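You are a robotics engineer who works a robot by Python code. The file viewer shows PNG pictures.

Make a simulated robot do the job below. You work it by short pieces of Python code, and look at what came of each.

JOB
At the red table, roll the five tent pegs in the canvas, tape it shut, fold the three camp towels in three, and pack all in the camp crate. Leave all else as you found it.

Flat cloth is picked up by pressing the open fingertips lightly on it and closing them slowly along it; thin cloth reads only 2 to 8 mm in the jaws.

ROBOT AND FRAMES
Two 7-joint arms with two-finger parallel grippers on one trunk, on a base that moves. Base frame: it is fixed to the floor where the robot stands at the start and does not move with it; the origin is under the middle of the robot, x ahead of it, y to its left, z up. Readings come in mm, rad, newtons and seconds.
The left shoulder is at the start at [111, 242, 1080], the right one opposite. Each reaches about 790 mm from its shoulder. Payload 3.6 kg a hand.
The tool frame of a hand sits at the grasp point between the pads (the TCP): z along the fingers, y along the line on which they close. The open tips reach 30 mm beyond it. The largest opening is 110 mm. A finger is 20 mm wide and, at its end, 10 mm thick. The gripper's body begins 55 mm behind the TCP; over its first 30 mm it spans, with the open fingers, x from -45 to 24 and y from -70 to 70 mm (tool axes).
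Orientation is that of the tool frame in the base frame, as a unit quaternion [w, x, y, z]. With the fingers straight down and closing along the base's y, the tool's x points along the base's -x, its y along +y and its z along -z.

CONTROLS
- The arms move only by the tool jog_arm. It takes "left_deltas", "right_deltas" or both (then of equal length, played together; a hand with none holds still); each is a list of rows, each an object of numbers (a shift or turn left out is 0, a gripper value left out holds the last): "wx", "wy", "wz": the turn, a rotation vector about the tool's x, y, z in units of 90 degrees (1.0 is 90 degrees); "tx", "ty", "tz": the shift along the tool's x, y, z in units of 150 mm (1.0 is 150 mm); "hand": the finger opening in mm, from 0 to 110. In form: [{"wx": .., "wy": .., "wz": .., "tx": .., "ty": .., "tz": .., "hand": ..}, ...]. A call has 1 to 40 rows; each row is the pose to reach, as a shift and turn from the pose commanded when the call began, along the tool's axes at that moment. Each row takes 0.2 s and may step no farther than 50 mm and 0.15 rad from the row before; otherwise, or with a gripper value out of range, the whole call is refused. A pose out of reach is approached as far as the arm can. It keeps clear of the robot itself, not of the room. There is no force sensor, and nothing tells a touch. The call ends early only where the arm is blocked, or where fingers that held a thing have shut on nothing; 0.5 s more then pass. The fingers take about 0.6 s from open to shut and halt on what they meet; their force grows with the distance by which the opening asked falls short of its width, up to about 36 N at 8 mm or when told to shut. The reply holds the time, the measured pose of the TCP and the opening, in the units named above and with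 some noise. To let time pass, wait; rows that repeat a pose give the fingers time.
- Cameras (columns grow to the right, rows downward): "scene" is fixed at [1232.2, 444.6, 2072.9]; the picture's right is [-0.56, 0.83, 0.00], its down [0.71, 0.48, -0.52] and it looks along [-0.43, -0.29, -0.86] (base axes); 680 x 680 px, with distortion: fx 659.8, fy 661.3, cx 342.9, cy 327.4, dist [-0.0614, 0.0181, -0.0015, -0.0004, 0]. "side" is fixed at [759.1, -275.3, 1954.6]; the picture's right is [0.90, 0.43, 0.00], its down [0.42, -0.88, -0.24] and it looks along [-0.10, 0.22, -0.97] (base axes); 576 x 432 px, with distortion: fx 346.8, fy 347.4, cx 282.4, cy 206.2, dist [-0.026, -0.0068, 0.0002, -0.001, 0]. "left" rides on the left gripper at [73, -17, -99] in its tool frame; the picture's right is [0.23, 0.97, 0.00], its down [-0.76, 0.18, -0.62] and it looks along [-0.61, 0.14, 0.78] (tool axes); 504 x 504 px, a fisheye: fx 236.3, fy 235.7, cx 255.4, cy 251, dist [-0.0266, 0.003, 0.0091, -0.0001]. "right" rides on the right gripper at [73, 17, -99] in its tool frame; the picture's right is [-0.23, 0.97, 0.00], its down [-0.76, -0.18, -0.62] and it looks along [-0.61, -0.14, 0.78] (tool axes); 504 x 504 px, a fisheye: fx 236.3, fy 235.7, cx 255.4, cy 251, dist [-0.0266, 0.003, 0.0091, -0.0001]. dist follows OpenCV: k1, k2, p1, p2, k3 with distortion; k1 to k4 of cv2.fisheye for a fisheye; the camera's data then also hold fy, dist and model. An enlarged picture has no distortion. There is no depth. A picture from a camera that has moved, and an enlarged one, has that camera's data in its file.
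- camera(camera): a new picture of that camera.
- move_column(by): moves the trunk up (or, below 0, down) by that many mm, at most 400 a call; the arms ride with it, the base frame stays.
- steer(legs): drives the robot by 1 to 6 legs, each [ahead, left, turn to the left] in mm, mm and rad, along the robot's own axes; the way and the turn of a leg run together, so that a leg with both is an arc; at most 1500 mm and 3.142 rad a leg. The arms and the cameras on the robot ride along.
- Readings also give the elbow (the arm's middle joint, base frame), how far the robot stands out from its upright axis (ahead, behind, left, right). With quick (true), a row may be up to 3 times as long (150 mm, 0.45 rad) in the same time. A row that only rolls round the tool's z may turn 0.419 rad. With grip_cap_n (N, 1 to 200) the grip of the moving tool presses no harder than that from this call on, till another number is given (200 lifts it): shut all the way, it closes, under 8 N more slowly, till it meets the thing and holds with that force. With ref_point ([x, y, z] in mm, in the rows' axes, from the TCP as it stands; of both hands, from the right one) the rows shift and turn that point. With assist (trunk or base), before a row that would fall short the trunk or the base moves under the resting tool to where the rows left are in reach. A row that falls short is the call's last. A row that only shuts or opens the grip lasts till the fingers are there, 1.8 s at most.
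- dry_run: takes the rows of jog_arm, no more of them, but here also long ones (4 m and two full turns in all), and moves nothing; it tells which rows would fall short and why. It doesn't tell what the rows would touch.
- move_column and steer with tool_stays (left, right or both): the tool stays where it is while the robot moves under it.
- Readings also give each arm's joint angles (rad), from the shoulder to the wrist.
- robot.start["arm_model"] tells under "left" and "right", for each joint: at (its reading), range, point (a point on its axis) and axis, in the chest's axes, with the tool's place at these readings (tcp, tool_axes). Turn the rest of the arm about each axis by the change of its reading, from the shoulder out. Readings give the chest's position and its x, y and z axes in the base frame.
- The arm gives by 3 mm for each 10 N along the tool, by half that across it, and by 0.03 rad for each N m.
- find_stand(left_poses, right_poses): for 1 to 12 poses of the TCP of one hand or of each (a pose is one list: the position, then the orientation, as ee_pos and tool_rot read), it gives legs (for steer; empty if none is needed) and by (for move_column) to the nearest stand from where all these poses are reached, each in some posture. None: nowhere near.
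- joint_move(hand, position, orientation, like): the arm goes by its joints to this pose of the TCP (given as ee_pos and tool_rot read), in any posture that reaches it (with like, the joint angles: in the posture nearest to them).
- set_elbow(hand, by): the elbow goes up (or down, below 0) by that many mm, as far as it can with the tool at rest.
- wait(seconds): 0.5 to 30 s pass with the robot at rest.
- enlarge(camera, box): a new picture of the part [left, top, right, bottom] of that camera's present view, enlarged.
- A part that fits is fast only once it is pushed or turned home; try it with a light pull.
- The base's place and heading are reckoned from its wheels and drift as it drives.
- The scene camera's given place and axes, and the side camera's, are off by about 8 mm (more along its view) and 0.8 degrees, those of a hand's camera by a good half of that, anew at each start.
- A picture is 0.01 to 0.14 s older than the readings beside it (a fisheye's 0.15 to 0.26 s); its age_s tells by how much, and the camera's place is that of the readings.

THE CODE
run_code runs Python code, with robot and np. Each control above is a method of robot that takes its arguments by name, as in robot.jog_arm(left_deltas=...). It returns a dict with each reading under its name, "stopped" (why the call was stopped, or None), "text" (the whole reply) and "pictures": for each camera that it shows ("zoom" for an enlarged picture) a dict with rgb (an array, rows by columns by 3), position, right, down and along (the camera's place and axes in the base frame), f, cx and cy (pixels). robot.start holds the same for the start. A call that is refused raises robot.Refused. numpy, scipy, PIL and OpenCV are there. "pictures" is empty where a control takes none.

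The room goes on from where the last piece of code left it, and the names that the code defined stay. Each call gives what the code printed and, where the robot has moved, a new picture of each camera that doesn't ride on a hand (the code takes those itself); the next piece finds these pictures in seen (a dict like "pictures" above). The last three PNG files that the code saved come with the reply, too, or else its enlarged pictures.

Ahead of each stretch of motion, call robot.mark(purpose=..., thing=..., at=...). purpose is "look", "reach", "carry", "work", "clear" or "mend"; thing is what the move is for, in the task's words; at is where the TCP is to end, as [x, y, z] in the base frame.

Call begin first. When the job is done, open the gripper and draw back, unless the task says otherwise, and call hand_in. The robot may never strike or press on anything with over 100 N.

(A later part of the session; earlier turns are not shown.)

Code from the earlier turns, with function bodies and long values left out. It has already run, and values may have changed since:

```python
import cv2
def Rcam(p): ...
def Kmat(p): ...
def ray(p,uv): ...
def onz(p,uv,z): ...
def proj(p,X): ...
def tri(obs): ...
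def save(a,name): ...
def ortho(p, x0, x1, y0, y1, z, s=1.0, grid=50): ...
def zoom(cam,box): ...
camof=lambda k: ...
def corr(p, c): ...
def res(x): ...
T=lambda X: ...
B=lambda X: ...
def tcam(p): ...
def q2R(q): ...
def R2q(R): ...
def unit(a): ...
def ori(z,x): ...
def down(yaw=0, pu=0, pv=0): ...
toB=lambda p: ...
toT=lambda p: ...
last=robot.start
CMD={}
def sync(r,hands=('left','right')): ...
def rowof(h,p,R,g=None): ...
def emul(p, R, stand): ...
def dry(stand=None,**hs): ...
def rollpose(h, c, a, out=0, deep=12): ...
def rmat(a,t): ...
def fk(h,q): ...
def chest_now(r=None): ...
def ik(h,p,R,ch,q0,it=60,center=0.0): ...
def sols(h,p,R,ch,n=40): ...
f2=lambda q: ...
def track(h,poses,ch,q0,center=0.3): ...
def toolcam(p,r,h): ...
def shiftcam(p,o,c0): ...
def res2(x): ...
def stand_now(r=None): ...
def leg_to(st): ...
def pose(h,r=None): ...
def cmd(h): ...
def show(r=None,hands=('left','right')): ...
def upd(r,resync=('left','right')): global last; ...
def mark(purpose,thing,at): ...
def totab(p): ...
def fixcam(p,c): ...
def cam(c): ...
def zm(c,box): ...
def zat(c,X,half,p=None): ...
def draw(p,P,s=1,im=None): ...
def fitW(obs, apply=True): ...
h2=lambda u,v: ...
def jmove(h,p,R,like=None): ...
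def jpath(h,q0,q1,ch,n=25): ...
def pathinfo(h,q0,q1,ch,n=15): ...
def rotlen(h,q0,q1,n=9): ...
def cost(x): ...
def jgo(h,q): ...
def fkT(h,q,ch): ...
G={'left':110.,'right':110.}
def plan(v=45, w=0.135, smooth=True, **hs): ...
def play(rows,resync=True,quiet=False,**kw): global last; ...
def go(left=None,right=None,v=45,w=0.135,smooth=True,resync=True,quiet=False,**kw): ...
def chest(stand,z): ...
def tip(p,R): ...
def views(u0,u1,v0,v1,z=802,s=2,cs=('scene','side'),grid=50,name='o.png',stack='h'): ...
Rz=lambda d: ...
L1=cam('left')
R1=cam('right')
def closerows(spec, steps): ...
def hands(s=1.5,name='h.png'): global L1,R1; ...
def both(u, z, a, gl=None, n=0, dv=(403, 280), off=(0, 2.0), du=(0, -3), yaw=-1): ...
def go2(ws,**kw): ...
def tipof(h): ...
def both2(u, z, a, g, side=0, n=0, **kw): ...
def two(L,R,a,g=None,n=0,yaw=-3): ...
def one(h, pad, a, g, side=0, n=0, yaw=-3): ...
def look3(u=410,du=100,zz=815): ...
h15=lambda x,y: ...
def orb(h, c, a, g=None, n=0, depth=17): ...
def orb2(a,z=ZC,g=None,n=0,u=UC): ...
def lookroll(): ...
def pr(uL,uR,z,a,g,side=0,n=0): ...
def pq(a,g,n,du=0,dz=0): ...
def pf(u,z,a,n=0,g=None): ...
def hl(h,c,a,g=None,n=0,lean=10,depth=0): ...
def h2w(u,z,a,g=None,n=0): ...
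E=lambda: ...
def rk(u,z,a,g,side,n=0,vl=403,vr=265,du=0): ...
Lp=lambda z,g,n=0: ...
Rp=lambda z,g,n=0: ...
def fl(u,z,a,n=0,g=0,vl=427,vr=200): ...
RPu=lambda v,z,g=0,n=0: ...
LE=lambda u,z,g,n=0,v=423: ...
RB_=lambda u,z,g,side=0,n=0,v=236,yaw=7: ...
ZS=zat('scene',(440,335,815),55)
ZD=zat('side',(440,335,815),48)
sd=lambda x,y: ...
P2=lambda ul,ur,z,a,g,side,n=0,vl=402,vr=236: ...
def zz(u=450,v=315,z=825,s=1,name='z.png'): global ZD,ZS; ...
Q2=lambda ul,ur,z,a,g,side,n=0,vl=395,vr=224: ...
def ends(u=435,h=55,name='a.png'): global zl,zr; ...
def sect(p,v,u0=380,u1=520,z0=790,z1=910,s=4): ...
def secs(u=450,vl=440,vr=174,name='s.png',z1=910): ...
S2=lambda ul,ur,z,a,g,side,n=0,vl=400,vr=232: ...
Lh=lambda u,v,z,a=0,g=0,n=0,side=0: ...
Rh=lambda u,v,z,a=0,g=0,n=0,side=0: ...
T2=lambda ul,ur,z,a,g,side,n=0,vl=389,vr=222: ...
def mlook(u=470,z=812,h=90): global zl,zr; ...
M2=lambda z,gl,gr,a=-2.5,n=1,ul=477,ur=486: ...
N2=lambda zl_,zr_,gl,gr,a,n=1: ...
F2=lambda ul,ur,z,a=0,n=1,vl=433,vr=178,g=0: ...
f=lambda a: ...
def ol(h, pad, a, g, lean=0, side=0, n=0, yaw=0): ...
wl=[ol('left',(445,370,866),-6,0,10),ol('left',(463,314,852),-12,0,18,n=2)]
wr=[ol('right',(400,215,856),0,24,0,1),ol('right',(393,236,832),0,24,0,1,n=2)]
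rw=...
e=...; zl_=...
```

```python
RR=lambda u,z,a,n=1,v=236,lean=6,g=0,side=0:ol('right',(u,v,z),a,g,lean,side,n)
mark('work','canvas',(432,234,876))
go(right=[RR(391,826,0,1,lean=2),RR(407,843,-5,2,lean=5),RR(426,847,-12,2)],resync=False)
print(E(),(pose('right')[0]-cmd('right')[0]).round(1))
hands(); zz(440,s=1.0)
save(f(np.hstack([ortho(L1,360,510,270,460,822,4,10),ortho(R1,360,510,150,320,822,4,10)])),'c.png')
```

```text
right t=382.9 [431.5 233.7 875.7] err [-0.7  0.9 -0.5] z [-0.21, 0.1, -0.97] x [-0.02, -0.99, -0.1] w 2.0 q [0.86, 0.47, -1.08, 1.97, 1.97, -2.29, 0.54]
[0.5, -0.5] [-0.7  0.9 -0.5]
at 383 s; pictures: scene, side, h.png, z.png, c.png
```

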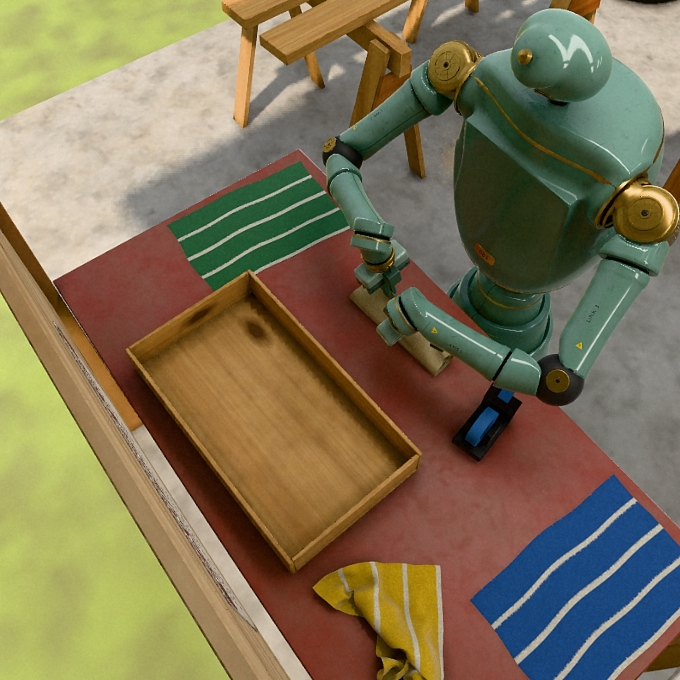

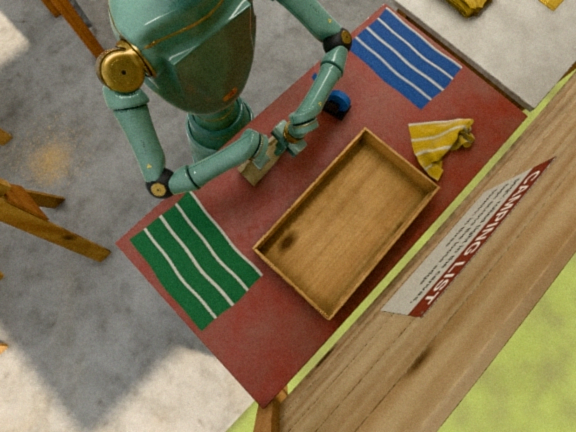

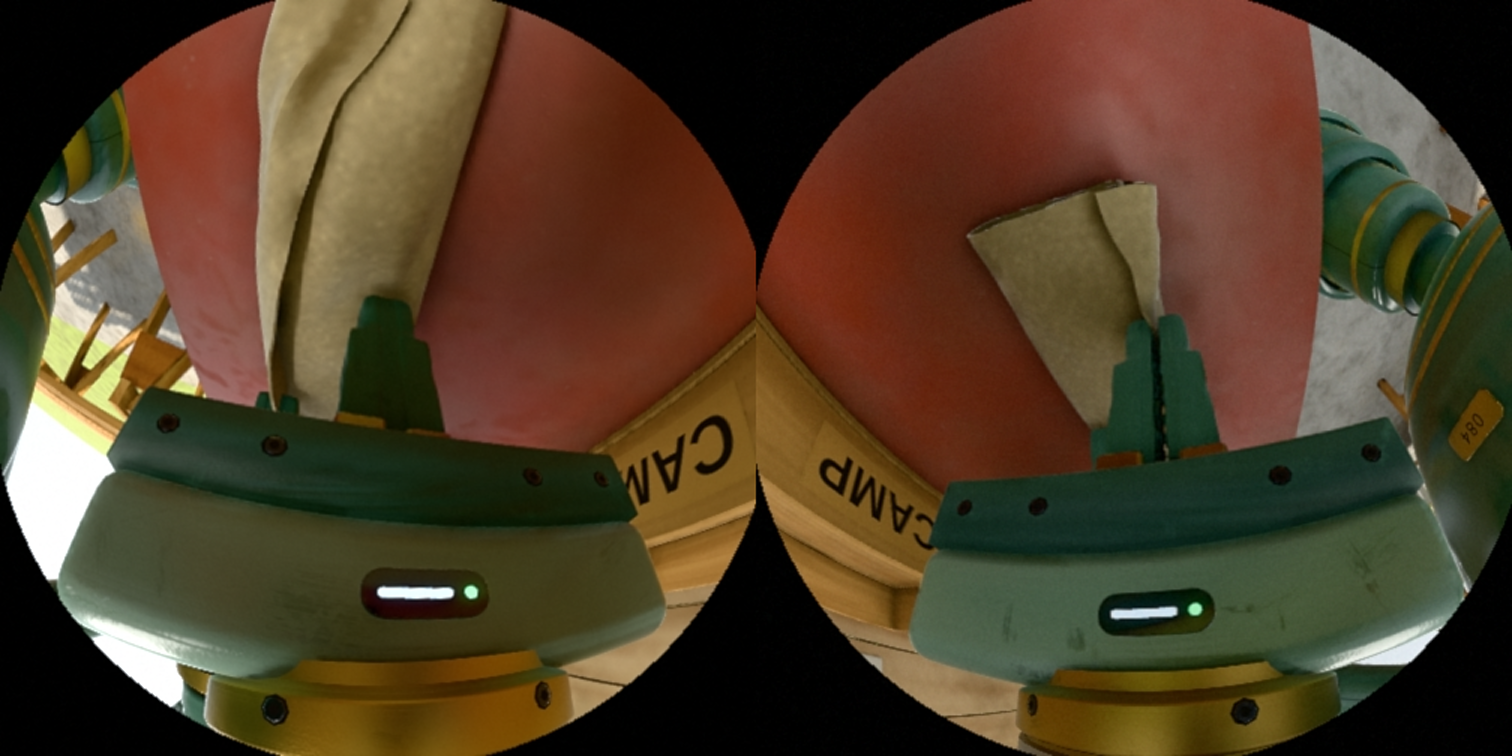

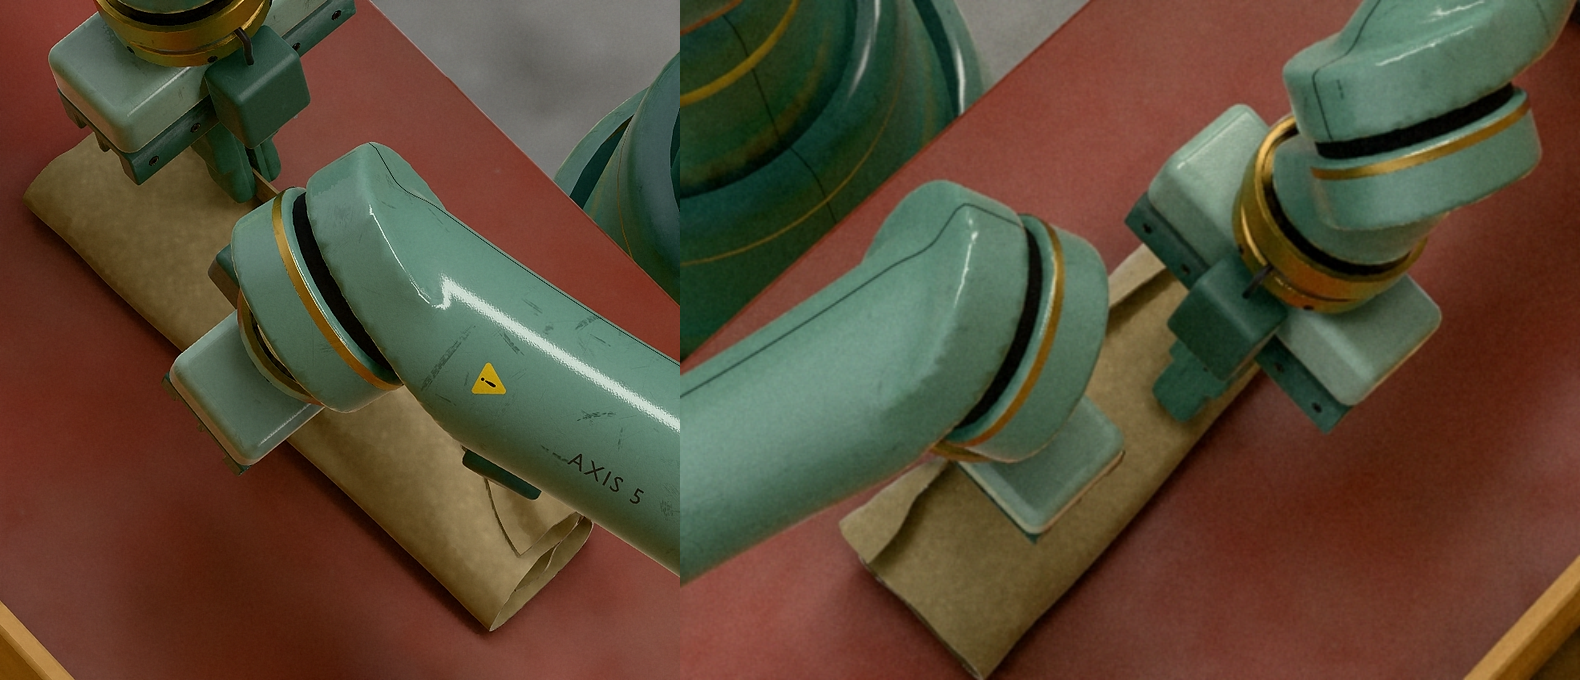

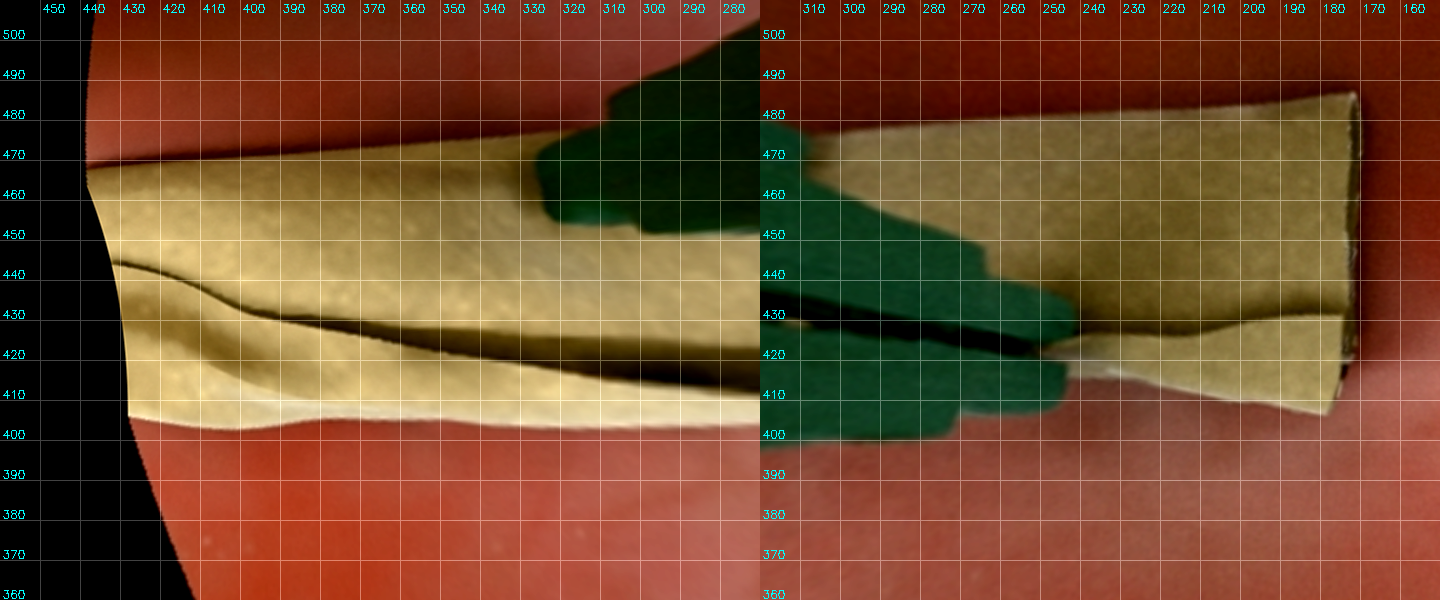

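```python
import inspect
show()
print(G, CMD)
zz(); hands()
```

```text
left t=382.9 [470.7 323.6 850.9] err [0.7 0.3 0.5] z [-0.2, -0.31, -0.93] x [-0.07, 0.95, -0.3] w 0.0 q [1.07, 0.38, -1.36, 1.7, 1.78, -1.63, 0.18]
right t=382.9 [431.5 233.7 875.7] err [-0.7  0.9 -0.5] z [-0.21, 0.1, -0.97] x [-0.02, -0.99, -0.1] w 2.0 q [0.86, 0.47, -1.08, 1.97, 1.97, -2.29, 0.54]
{'left': 0.0, 'right': 0.0} {'left': (array([548.1, 151.5, 850.4]), Rotation.from_matrix(array([[ 0.2,  0.9, -0.3],
                            [ 0.9, -0.3, -0.2],
                            [-0.3, -0.2, -0.9]]))), 'right': (array([483. ,  78.3, 876.2]), Rotation.from_matrix(array([[-0.3, -0.9, -0.2],
                            [-0.9,  0.3,  0.2],
                            [-0.1,  0.2, -1. ]])))}
at 383 s; pictures: z.png, h.png
```

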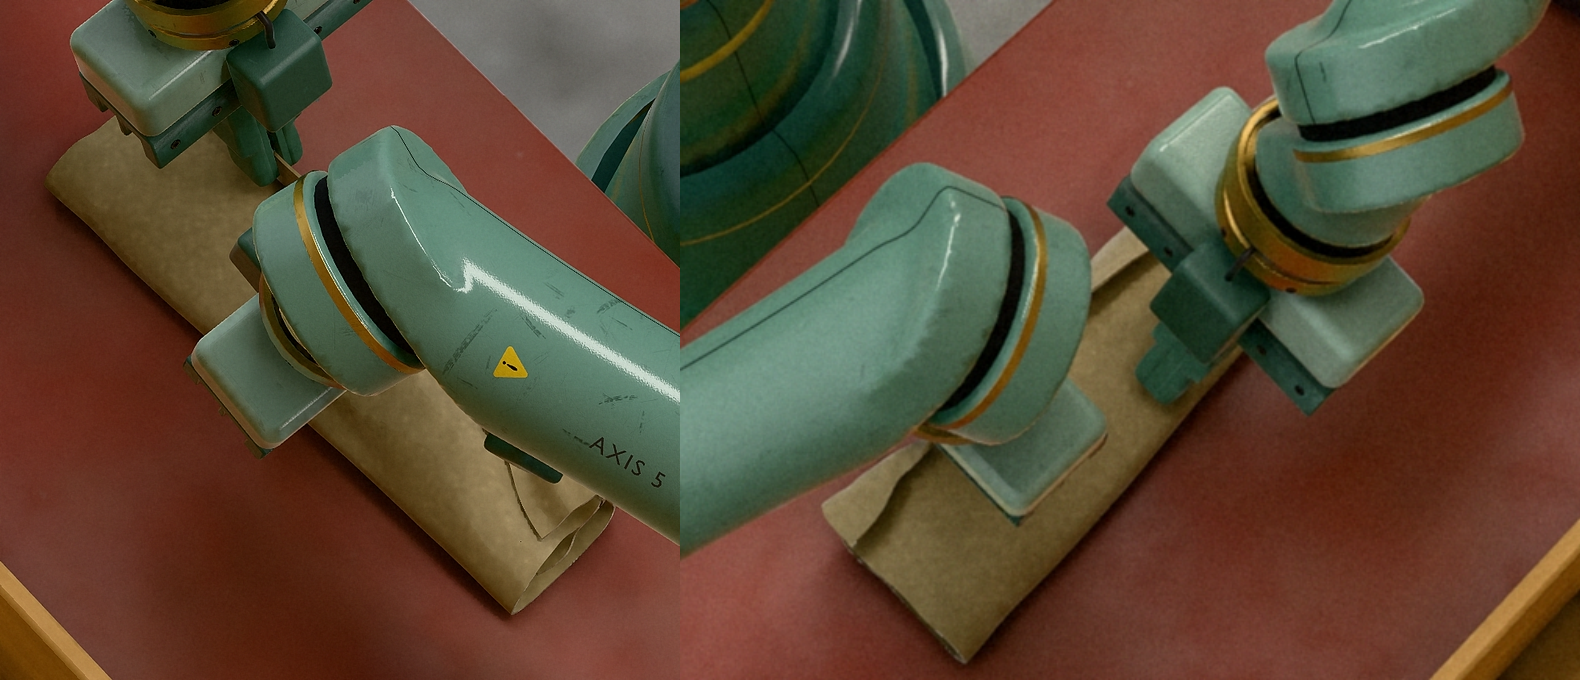

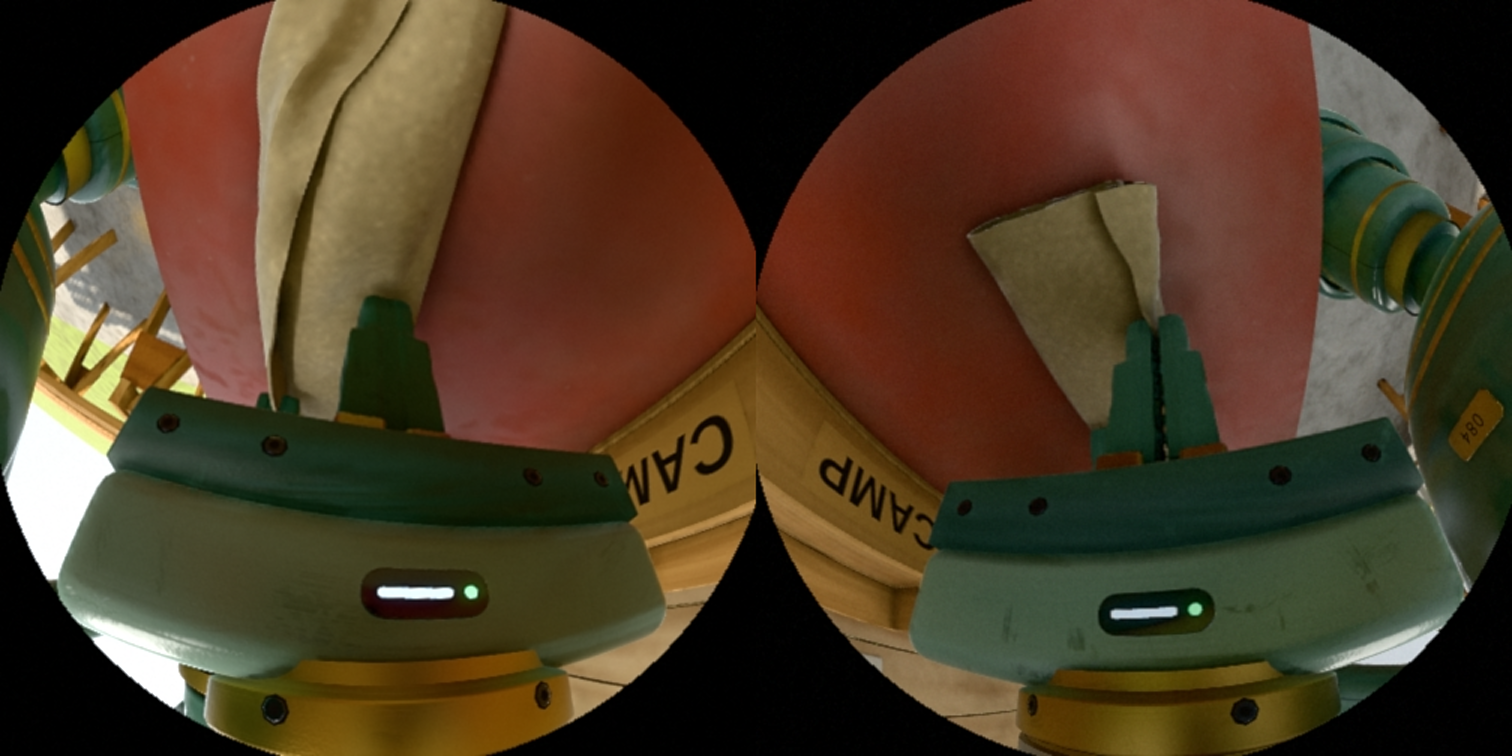

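```python
mark('work','canvas',RR(445,843,-26)[0])
go(right=[RR(436,846,-19,2),RR(445,843,-26,3)],resync=False)
print(E()); zz(); hands()
```

```text
right t=384.5 [457.5 233.2 869.5] err [-0.5  0.3 -0.3] z [-0.43, 0.1, -0.89] x [-0.04, -0.99, -0.09] w 2.0 q [0.95, 0.4, -1.09, 1.66, 2.23, -2.35, 0.45]
[0.3, -0.3]
at 385 s; pictures: scene, side, z.png, h.png
```

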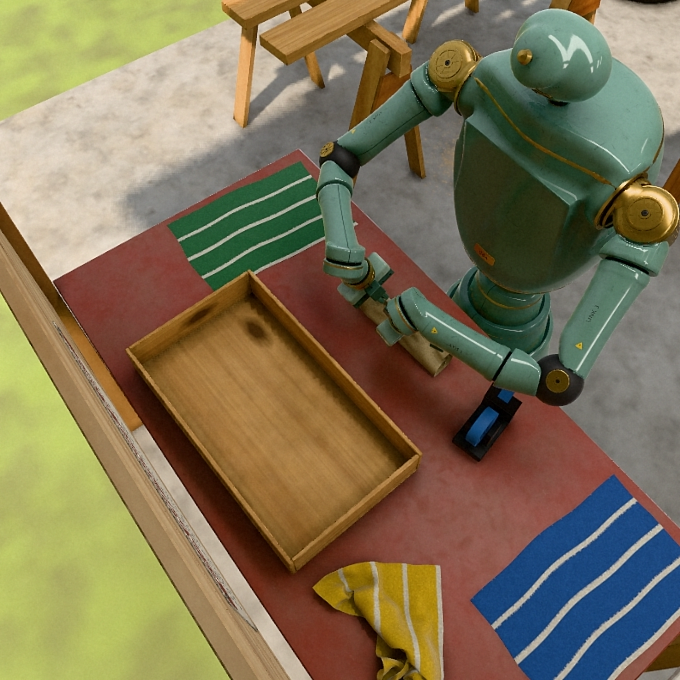

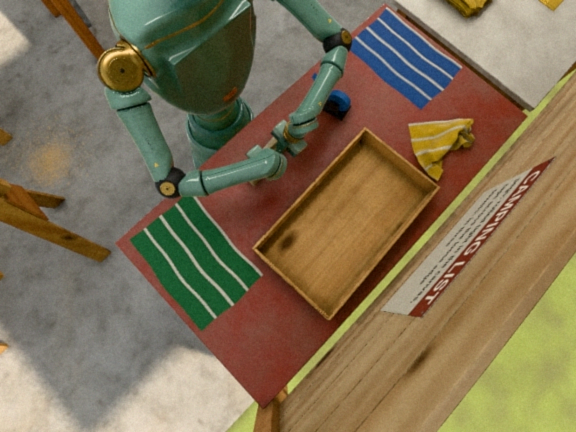

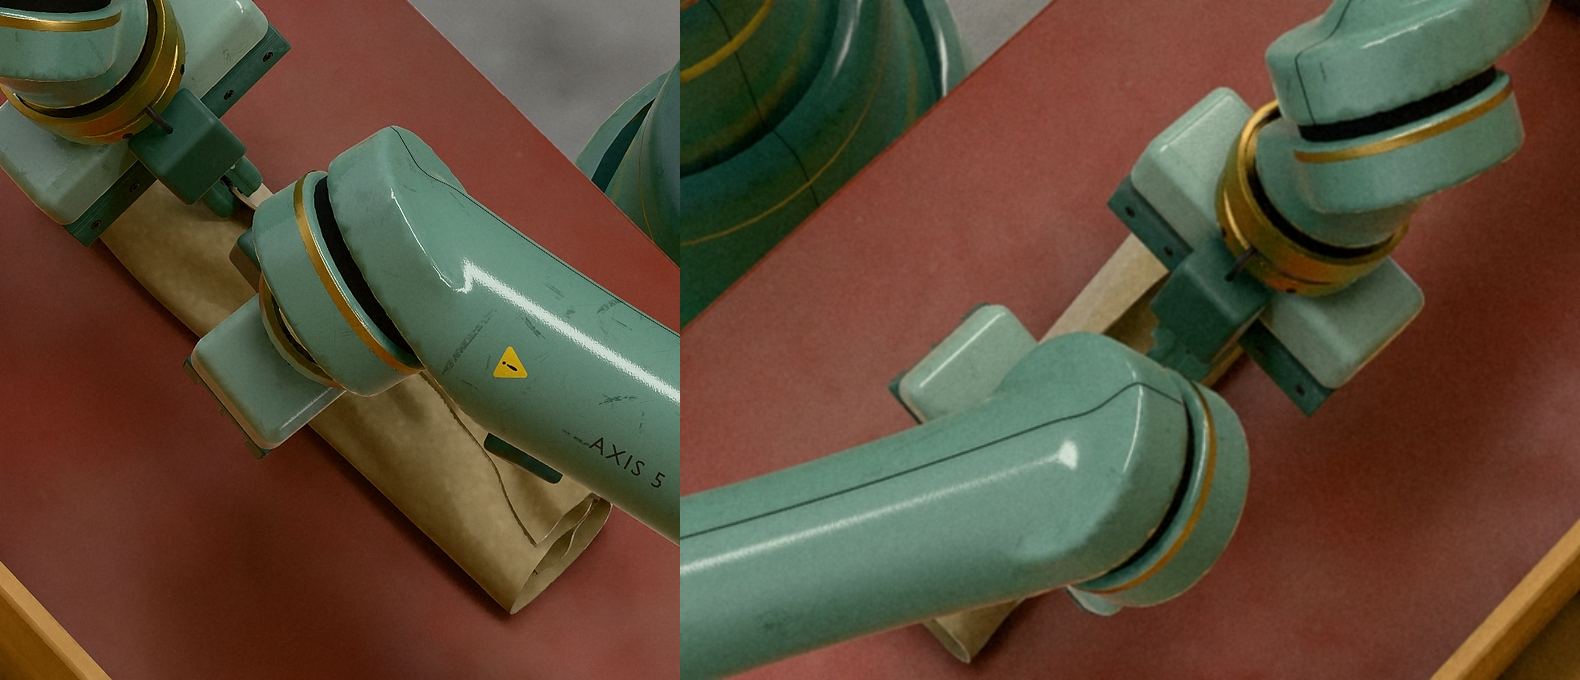

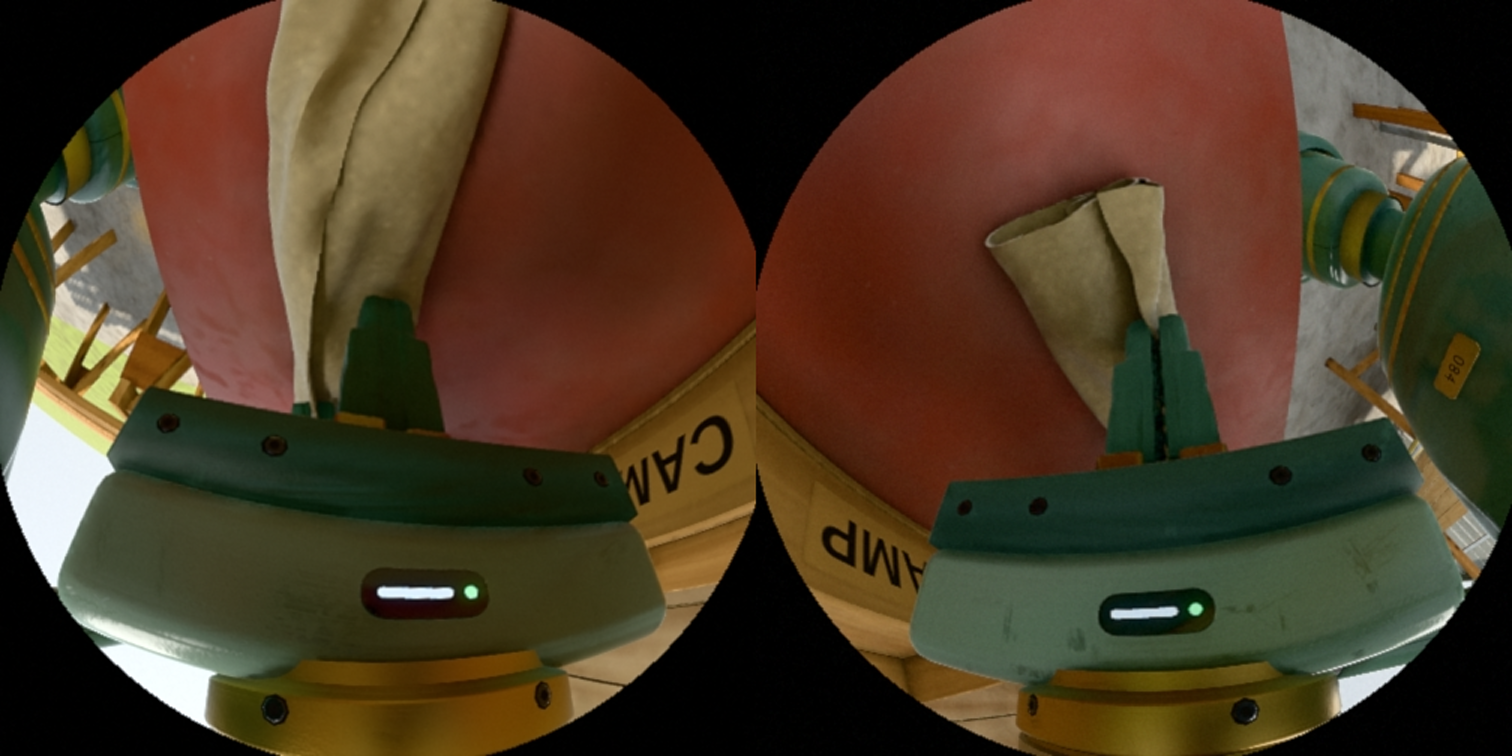

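```python
views(380,520,150,470,z=815,s=3,cs=('scene','side','left','right'),grid=20,name='o.png')
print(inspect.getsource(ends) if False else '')
ends(450,45)
```

```text
at 385 s; pictures: a.png
```

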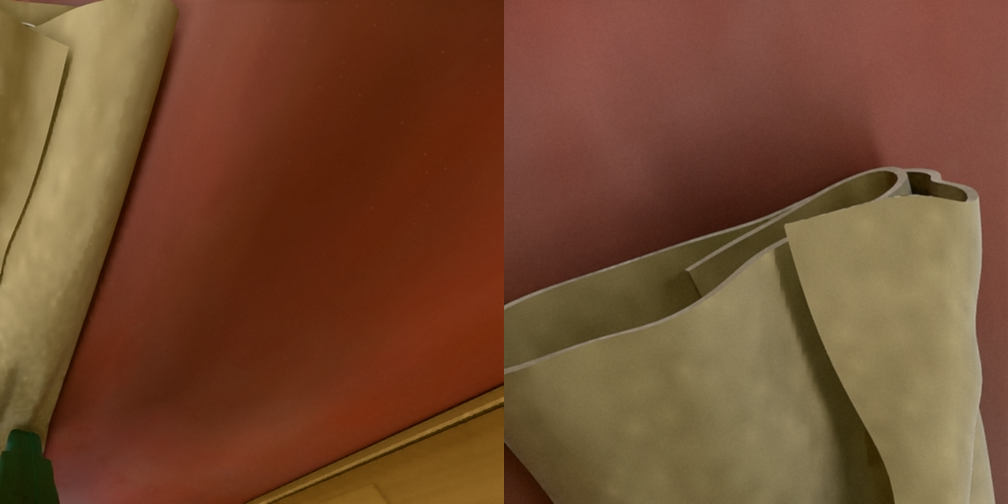

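```python
views(380,520,150,470,z=815,s=3,cs=('scene','side','left','right'),grid=20,name='o.png')
a=zm('right',[110,70,330,290]); save(cv2.resize(f(a['rgb']),None,fx=1.6,fy=1.6),'b.png'); RZ=a
```

```text
at 385 s; pictures: b.png
```

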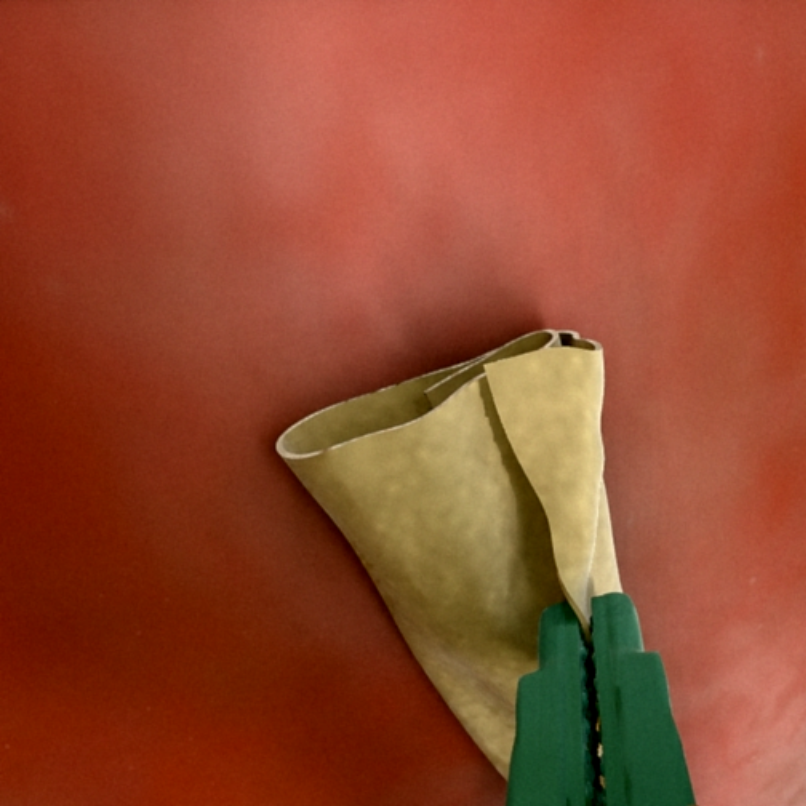

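```python
views(380,520,150,470,z=815,s=3,cs=('scene','side'),grid=20,name='o.png',stack='v')
views(380,520,150,470,z=815,s=3,cs=('left','right'),grid=20,name='o2.png',stack='v')
```

```text
at 385 s; pictures: o.png, o2.png
```

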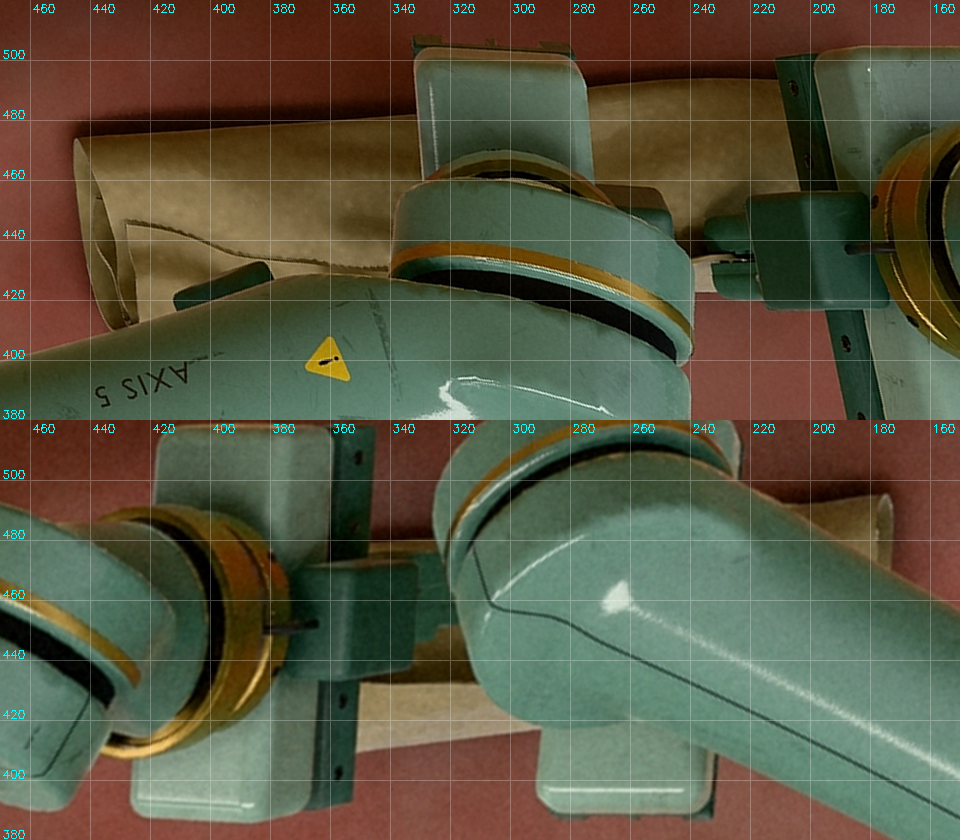

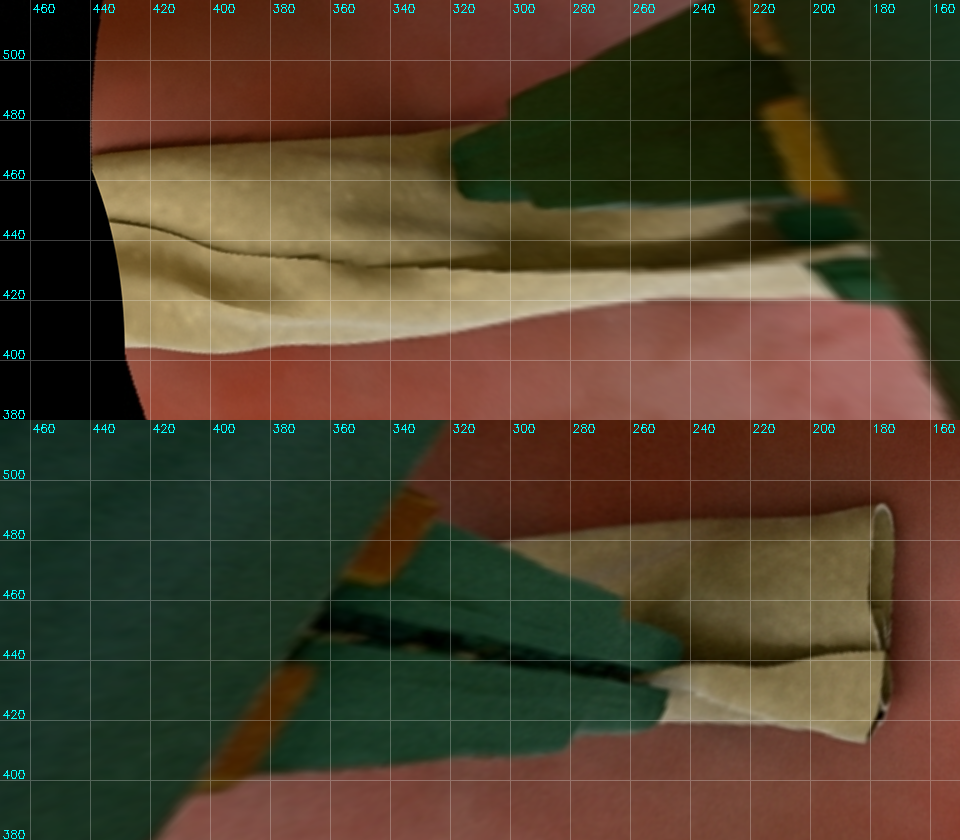

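```python
mark('work','canvas',RR(456,835,-32)[0])
go(right=[RR(451,840,-30,2),RR(456,835,-32,2)],resync=False)
print(E()); hands(); views(380,520,150,470,z=815,s=3,cs=('left','right'),grid=20,name='o2.png',stack='v')
```

```text
right t=385.8 [470.6 232.9 859.9] err [-1.2  0.1 -0.4] z [-0.53, 0.1, -0.84] x [-0.06, -0.99, -0.09] w 2.0 q [0.99, 0.35, -1.11, 1.48, 2.32, -2.38, 0.39]
[0.3, -0.4]
at 386 s; pictures: scene, side, h.png, o2.png
```

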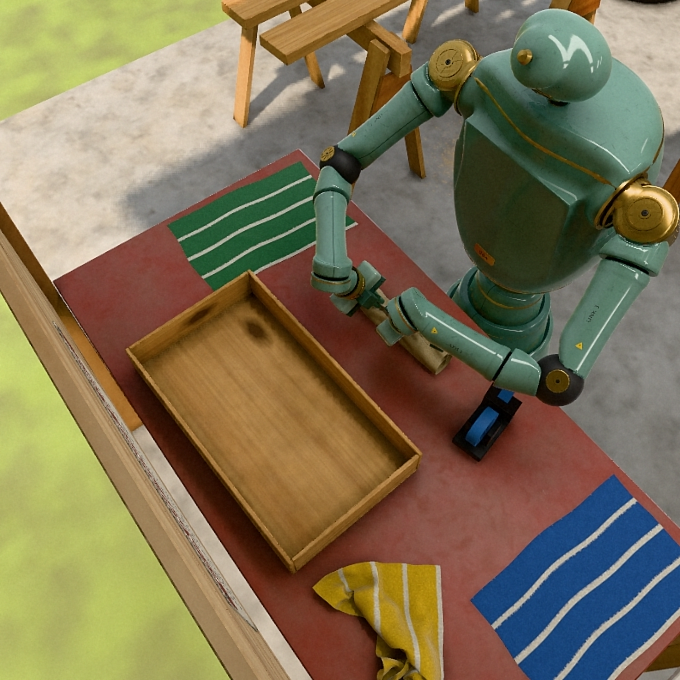

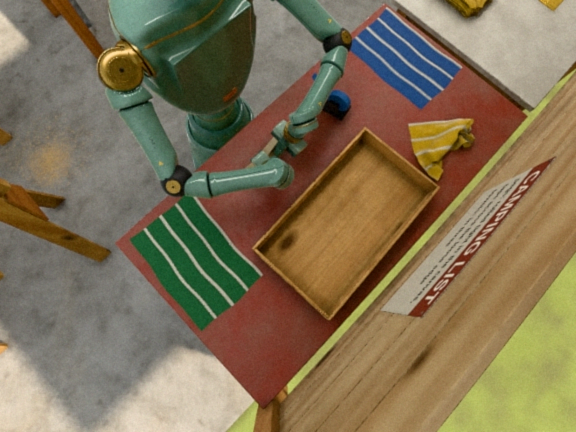

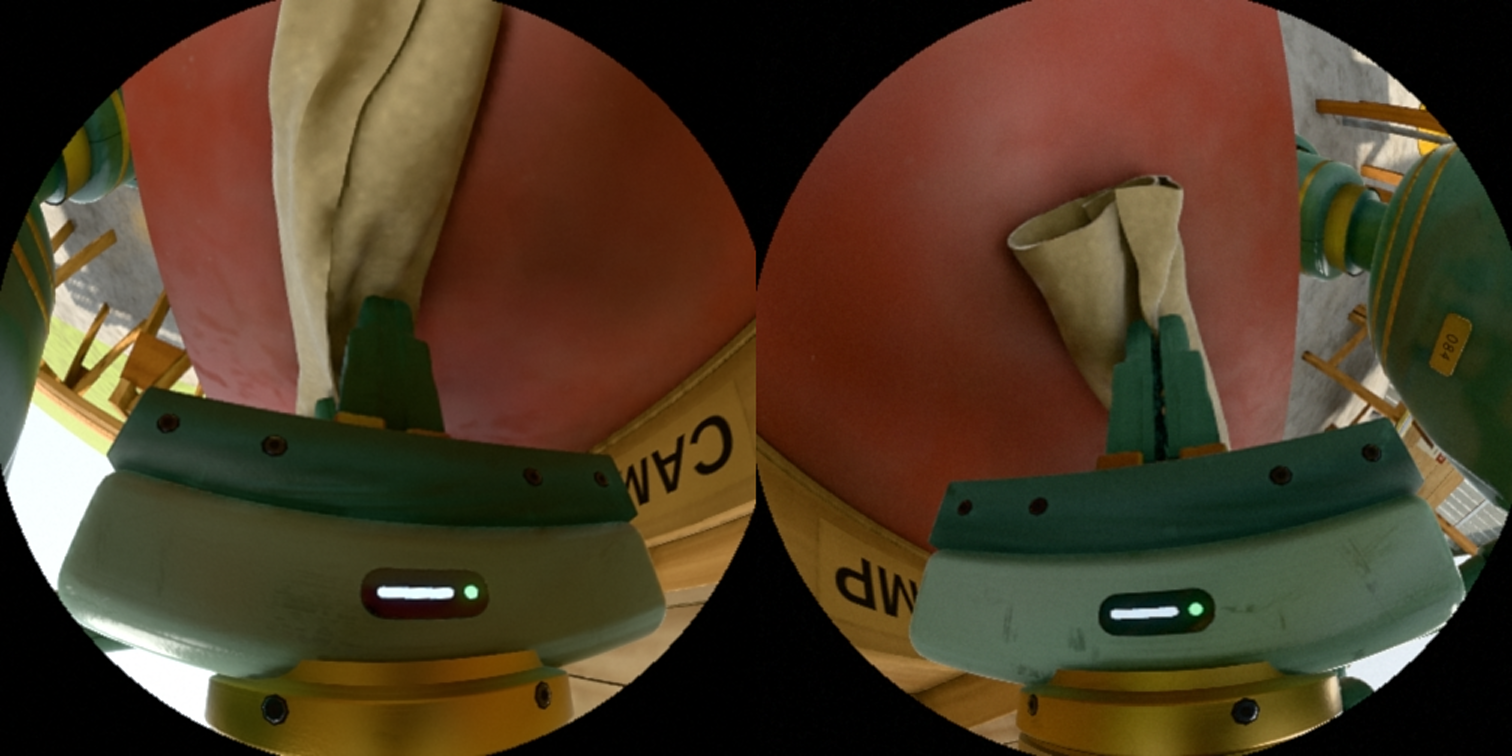

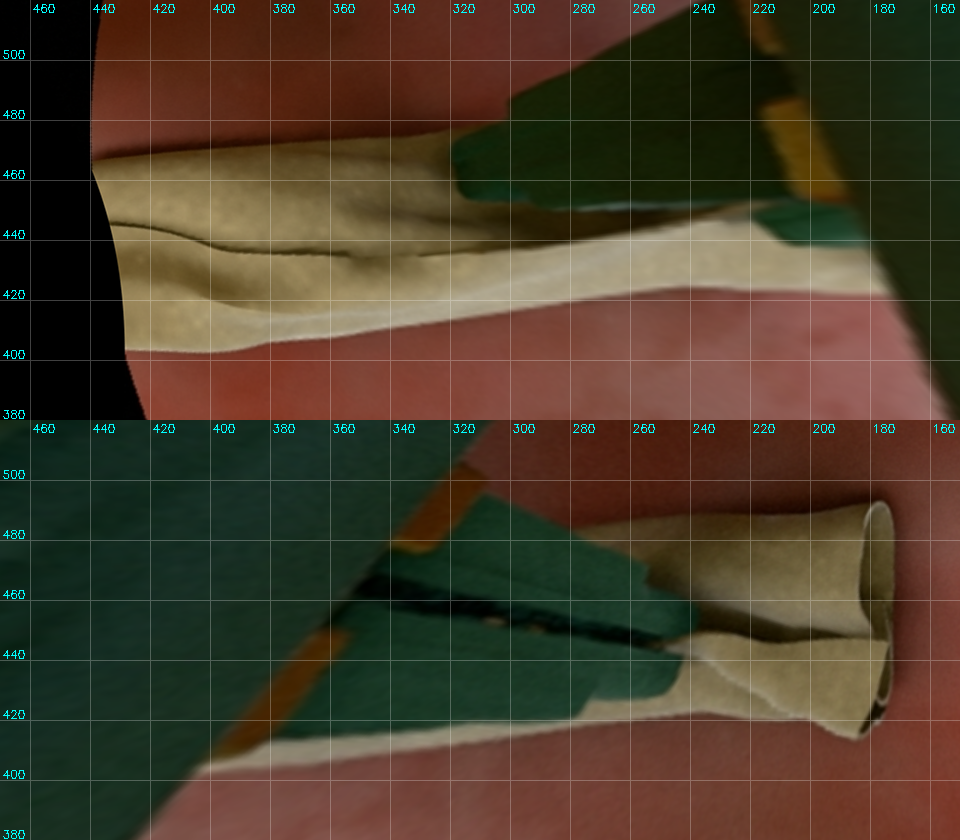

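```python
mark('work','canvas',RR(463,829,-33)[0])
go(right=[RR(460,833,-33,2),RR(463,829,-33,2)],resync=False)
print(E()); hands(); views(380,520,150,470,z=815,s=3,cs=('left','right'),grid=20,name='o2.png',stack='v')
```

```text
right t=387.5 [478.7 233.9 854.9] err [-0.6  1.   0.9] z [-0.54, 0.11, -0.83] x [-0.06, -0.99, -0.09] w 2.0 q [0.99, 0.33, -1.11, 1.4, 2.33, -2.39, 0.35]
[0.4, 0.9]
at 388 s; pictures: scene, side, h.png, o2.png
```

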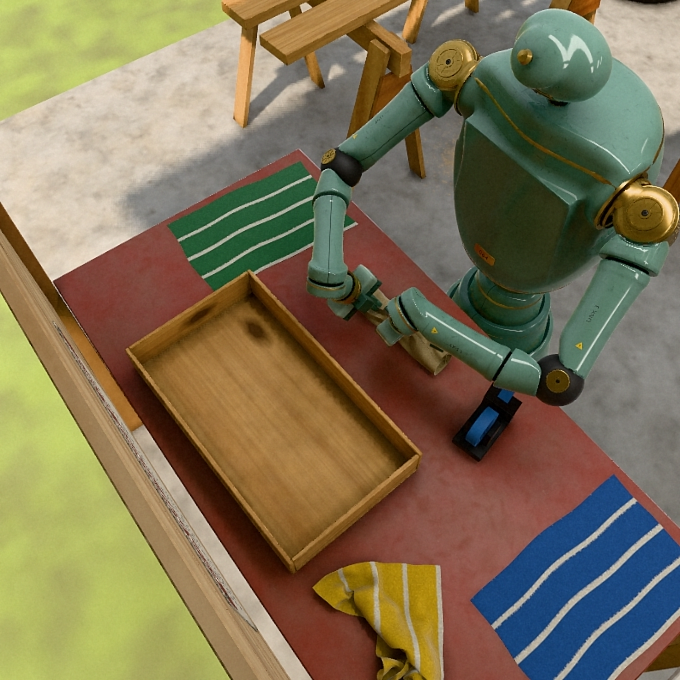

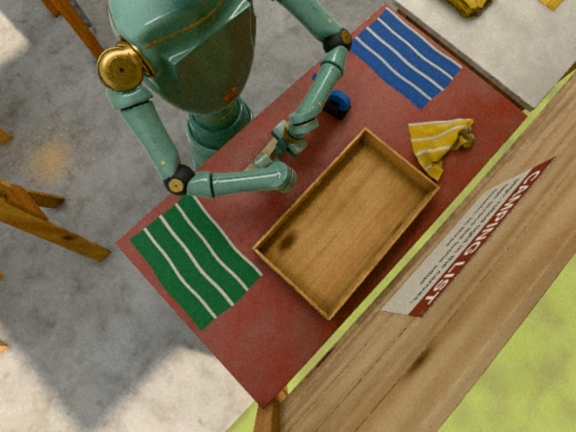

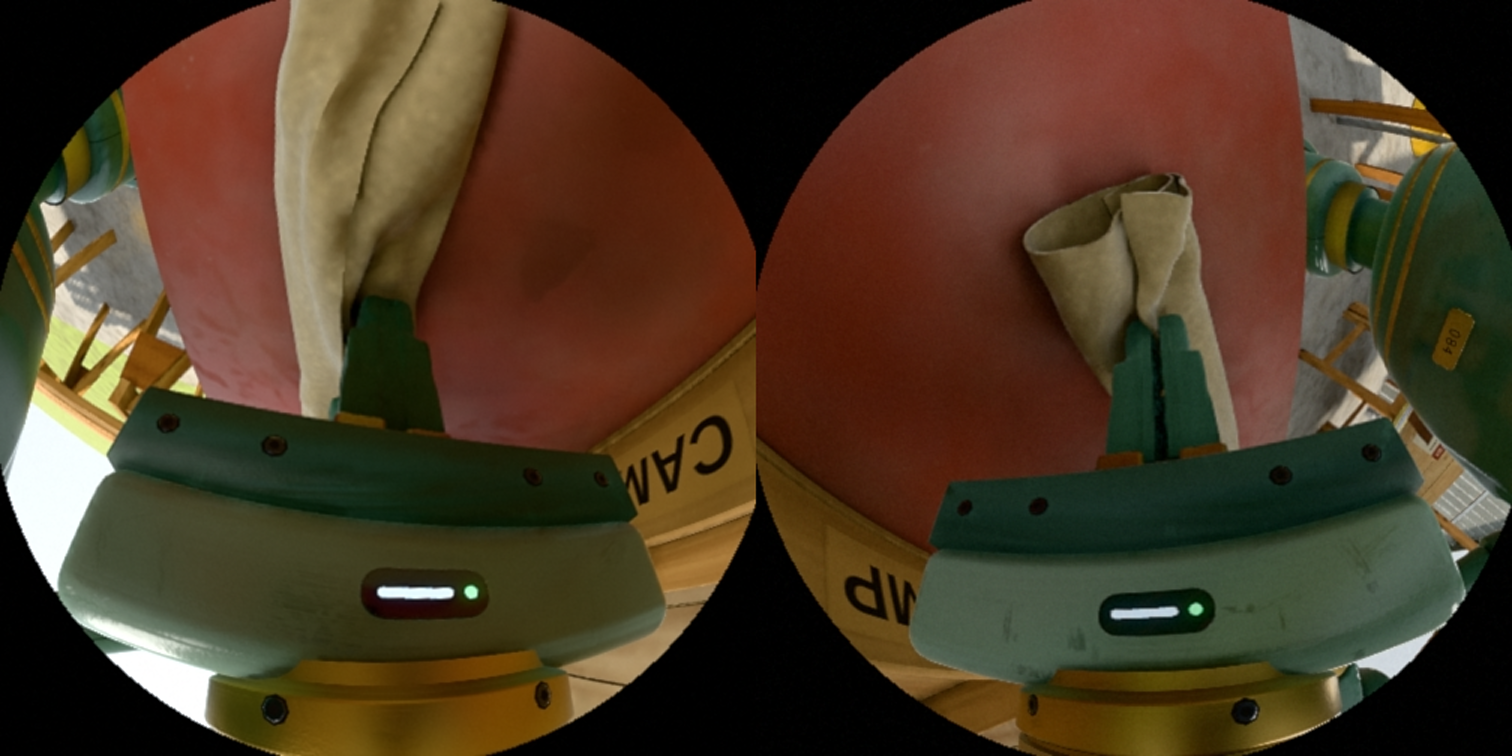

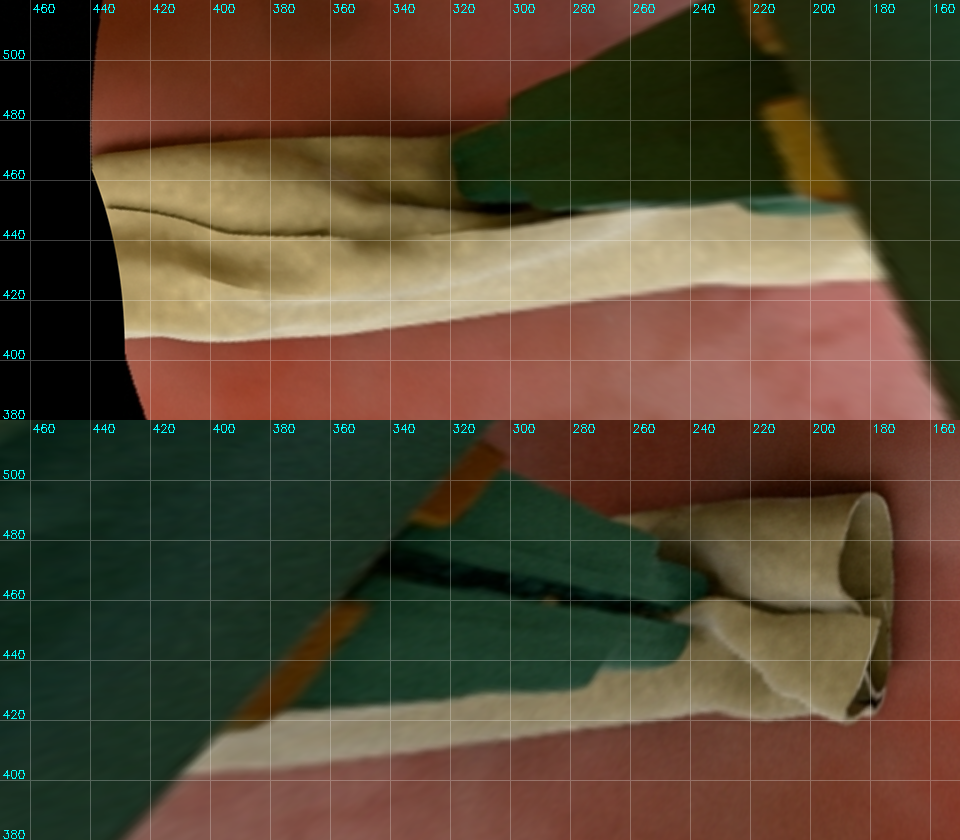

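```python
import dis
T0=np.array([381.5,575.5,923.]); T1=np.array([423.4,584.6,868.7]); dT=(T1-T0)/np.linalg.norm(T1-T0)
def Rt(a,yaw=-270,az=13): return Rz(az)*down(yaw,a)
for a in (38,25,15):
  for yaw in (-270,-90):
    R=Rt(a,yaw); zt=R.apply([0,0,1]); pt=T0+16*dT
    mid=down(-90+(yaw+90)/2,0)
    ws=[ol('left',(466,335,880),-10,0,15),(tip([440,470,960],mid),mid,20),(tip(pt-45*zt,R),R,24),(tip(pt,R),R,24)]
    try: print(a,yaw,dry(left=ws)['text'][:700],'\n')
    except Exception as e: print(a,yaw,e)
print(robot.start['arm_model']['left'])
```

```text
38 -270 left hand would fall short: row 3, 4 (row 3: joint 4 at its end (1 is at the shoulder); short by 88.0 mm and 0.96 rad; the last pose is in reach with the trunk moved by 100.0 mm; with assist the robot looks for a place from which the rows are in reach) 

38 -90 left hand would fall short: row 3, 4 (row 3: joint 4 at its end (1 is at the shoulder); short by 97.0 mm and 0.489 rad; the last pose is in reach with the trunk moved by 100.0 mm; with assist the robot looks for a place from which the rows are in reach) 

25 -270 left hand would fall short: row 3, 4 (row 3: joint 4 at its end (1 is at the shoulder); short by 74.0 mm and 0.803 rad; the last pose is in reach with the trunk moved by 100.0 mm; with assist the robot looks for a place from which the rows are in reach) 

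25 -90 left hand would fall short: row 3, 4 (row 3: joint 4 at its end (1 is at the shoulder); short by 81.0 mm and 0.314 rad; the last pose is in reach with the trunk moved by 100.0 mm; with assist the robot looks for a place from which the rows are in reach) 

15 -270 left hand would fall short: row 3, 4 (row 3: joint 4 at its end (1 is at the shoulder); short by 57.0 mm and 0.611 rad; the last pose is in reach with the trunk moved by 50.0 mm; with assist the robot looks for a place from which the rows are in reach) 

15 -90 left hand would fall short: row 3, 4 (row 3: joint 4 at its end (1 is at the shoulder); short by 63.0 mm and 0.175 rad; the last pose is in reach with the trunk moved by 50.0 mm; with assist the robot looks for a place from which the rows are in reach) 

{'at': [2.57768, 0.90286, -1.81619, 1.99177, 2.85501, -2.12005, 1.80519], 'range': [[-1.15192, 2.96706], [-0.40143, 2.56563], [-2.56563, 2.56563], [0.03491, 2.51327], [-2.86234, 2.86234], [-2.86234, 2.86234], [-3.00197, 3.00197]], 'point': [[19.3, 173.7, 0.1], [19.3, 241.7, 0.1], [50.2, 315.2, 49.1], [140.3, 469.2, 178.5], [195.4, 402.8, 222.1], [278.4, 232.6, 272.1], [292.4, 232.8, 218.9]], 'axis': [[0.0, -1.0, 0.0], [-0.8455, 0.0, 0.534], [-0.3307, -0.7851, -0.5236], [0.7183, 0.1504, -0.6793], [-0.4235, 0.8692, -0.2553], [-0.9435, 0.1945, 0.2682], [-0.2561, -0.0034, 0.9667]], 'slides': [False, False, False, False, False, False, False], 'tcp': [327.0, 233.2, 88.4], 'tool_axes': [[-0.9666, -0.0057, -0.2561], [-0.0064, 1.0, 0.0018], [0.2561, 0.0034, -0.9667]]}
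at 388 s; pictures: scene, side
```

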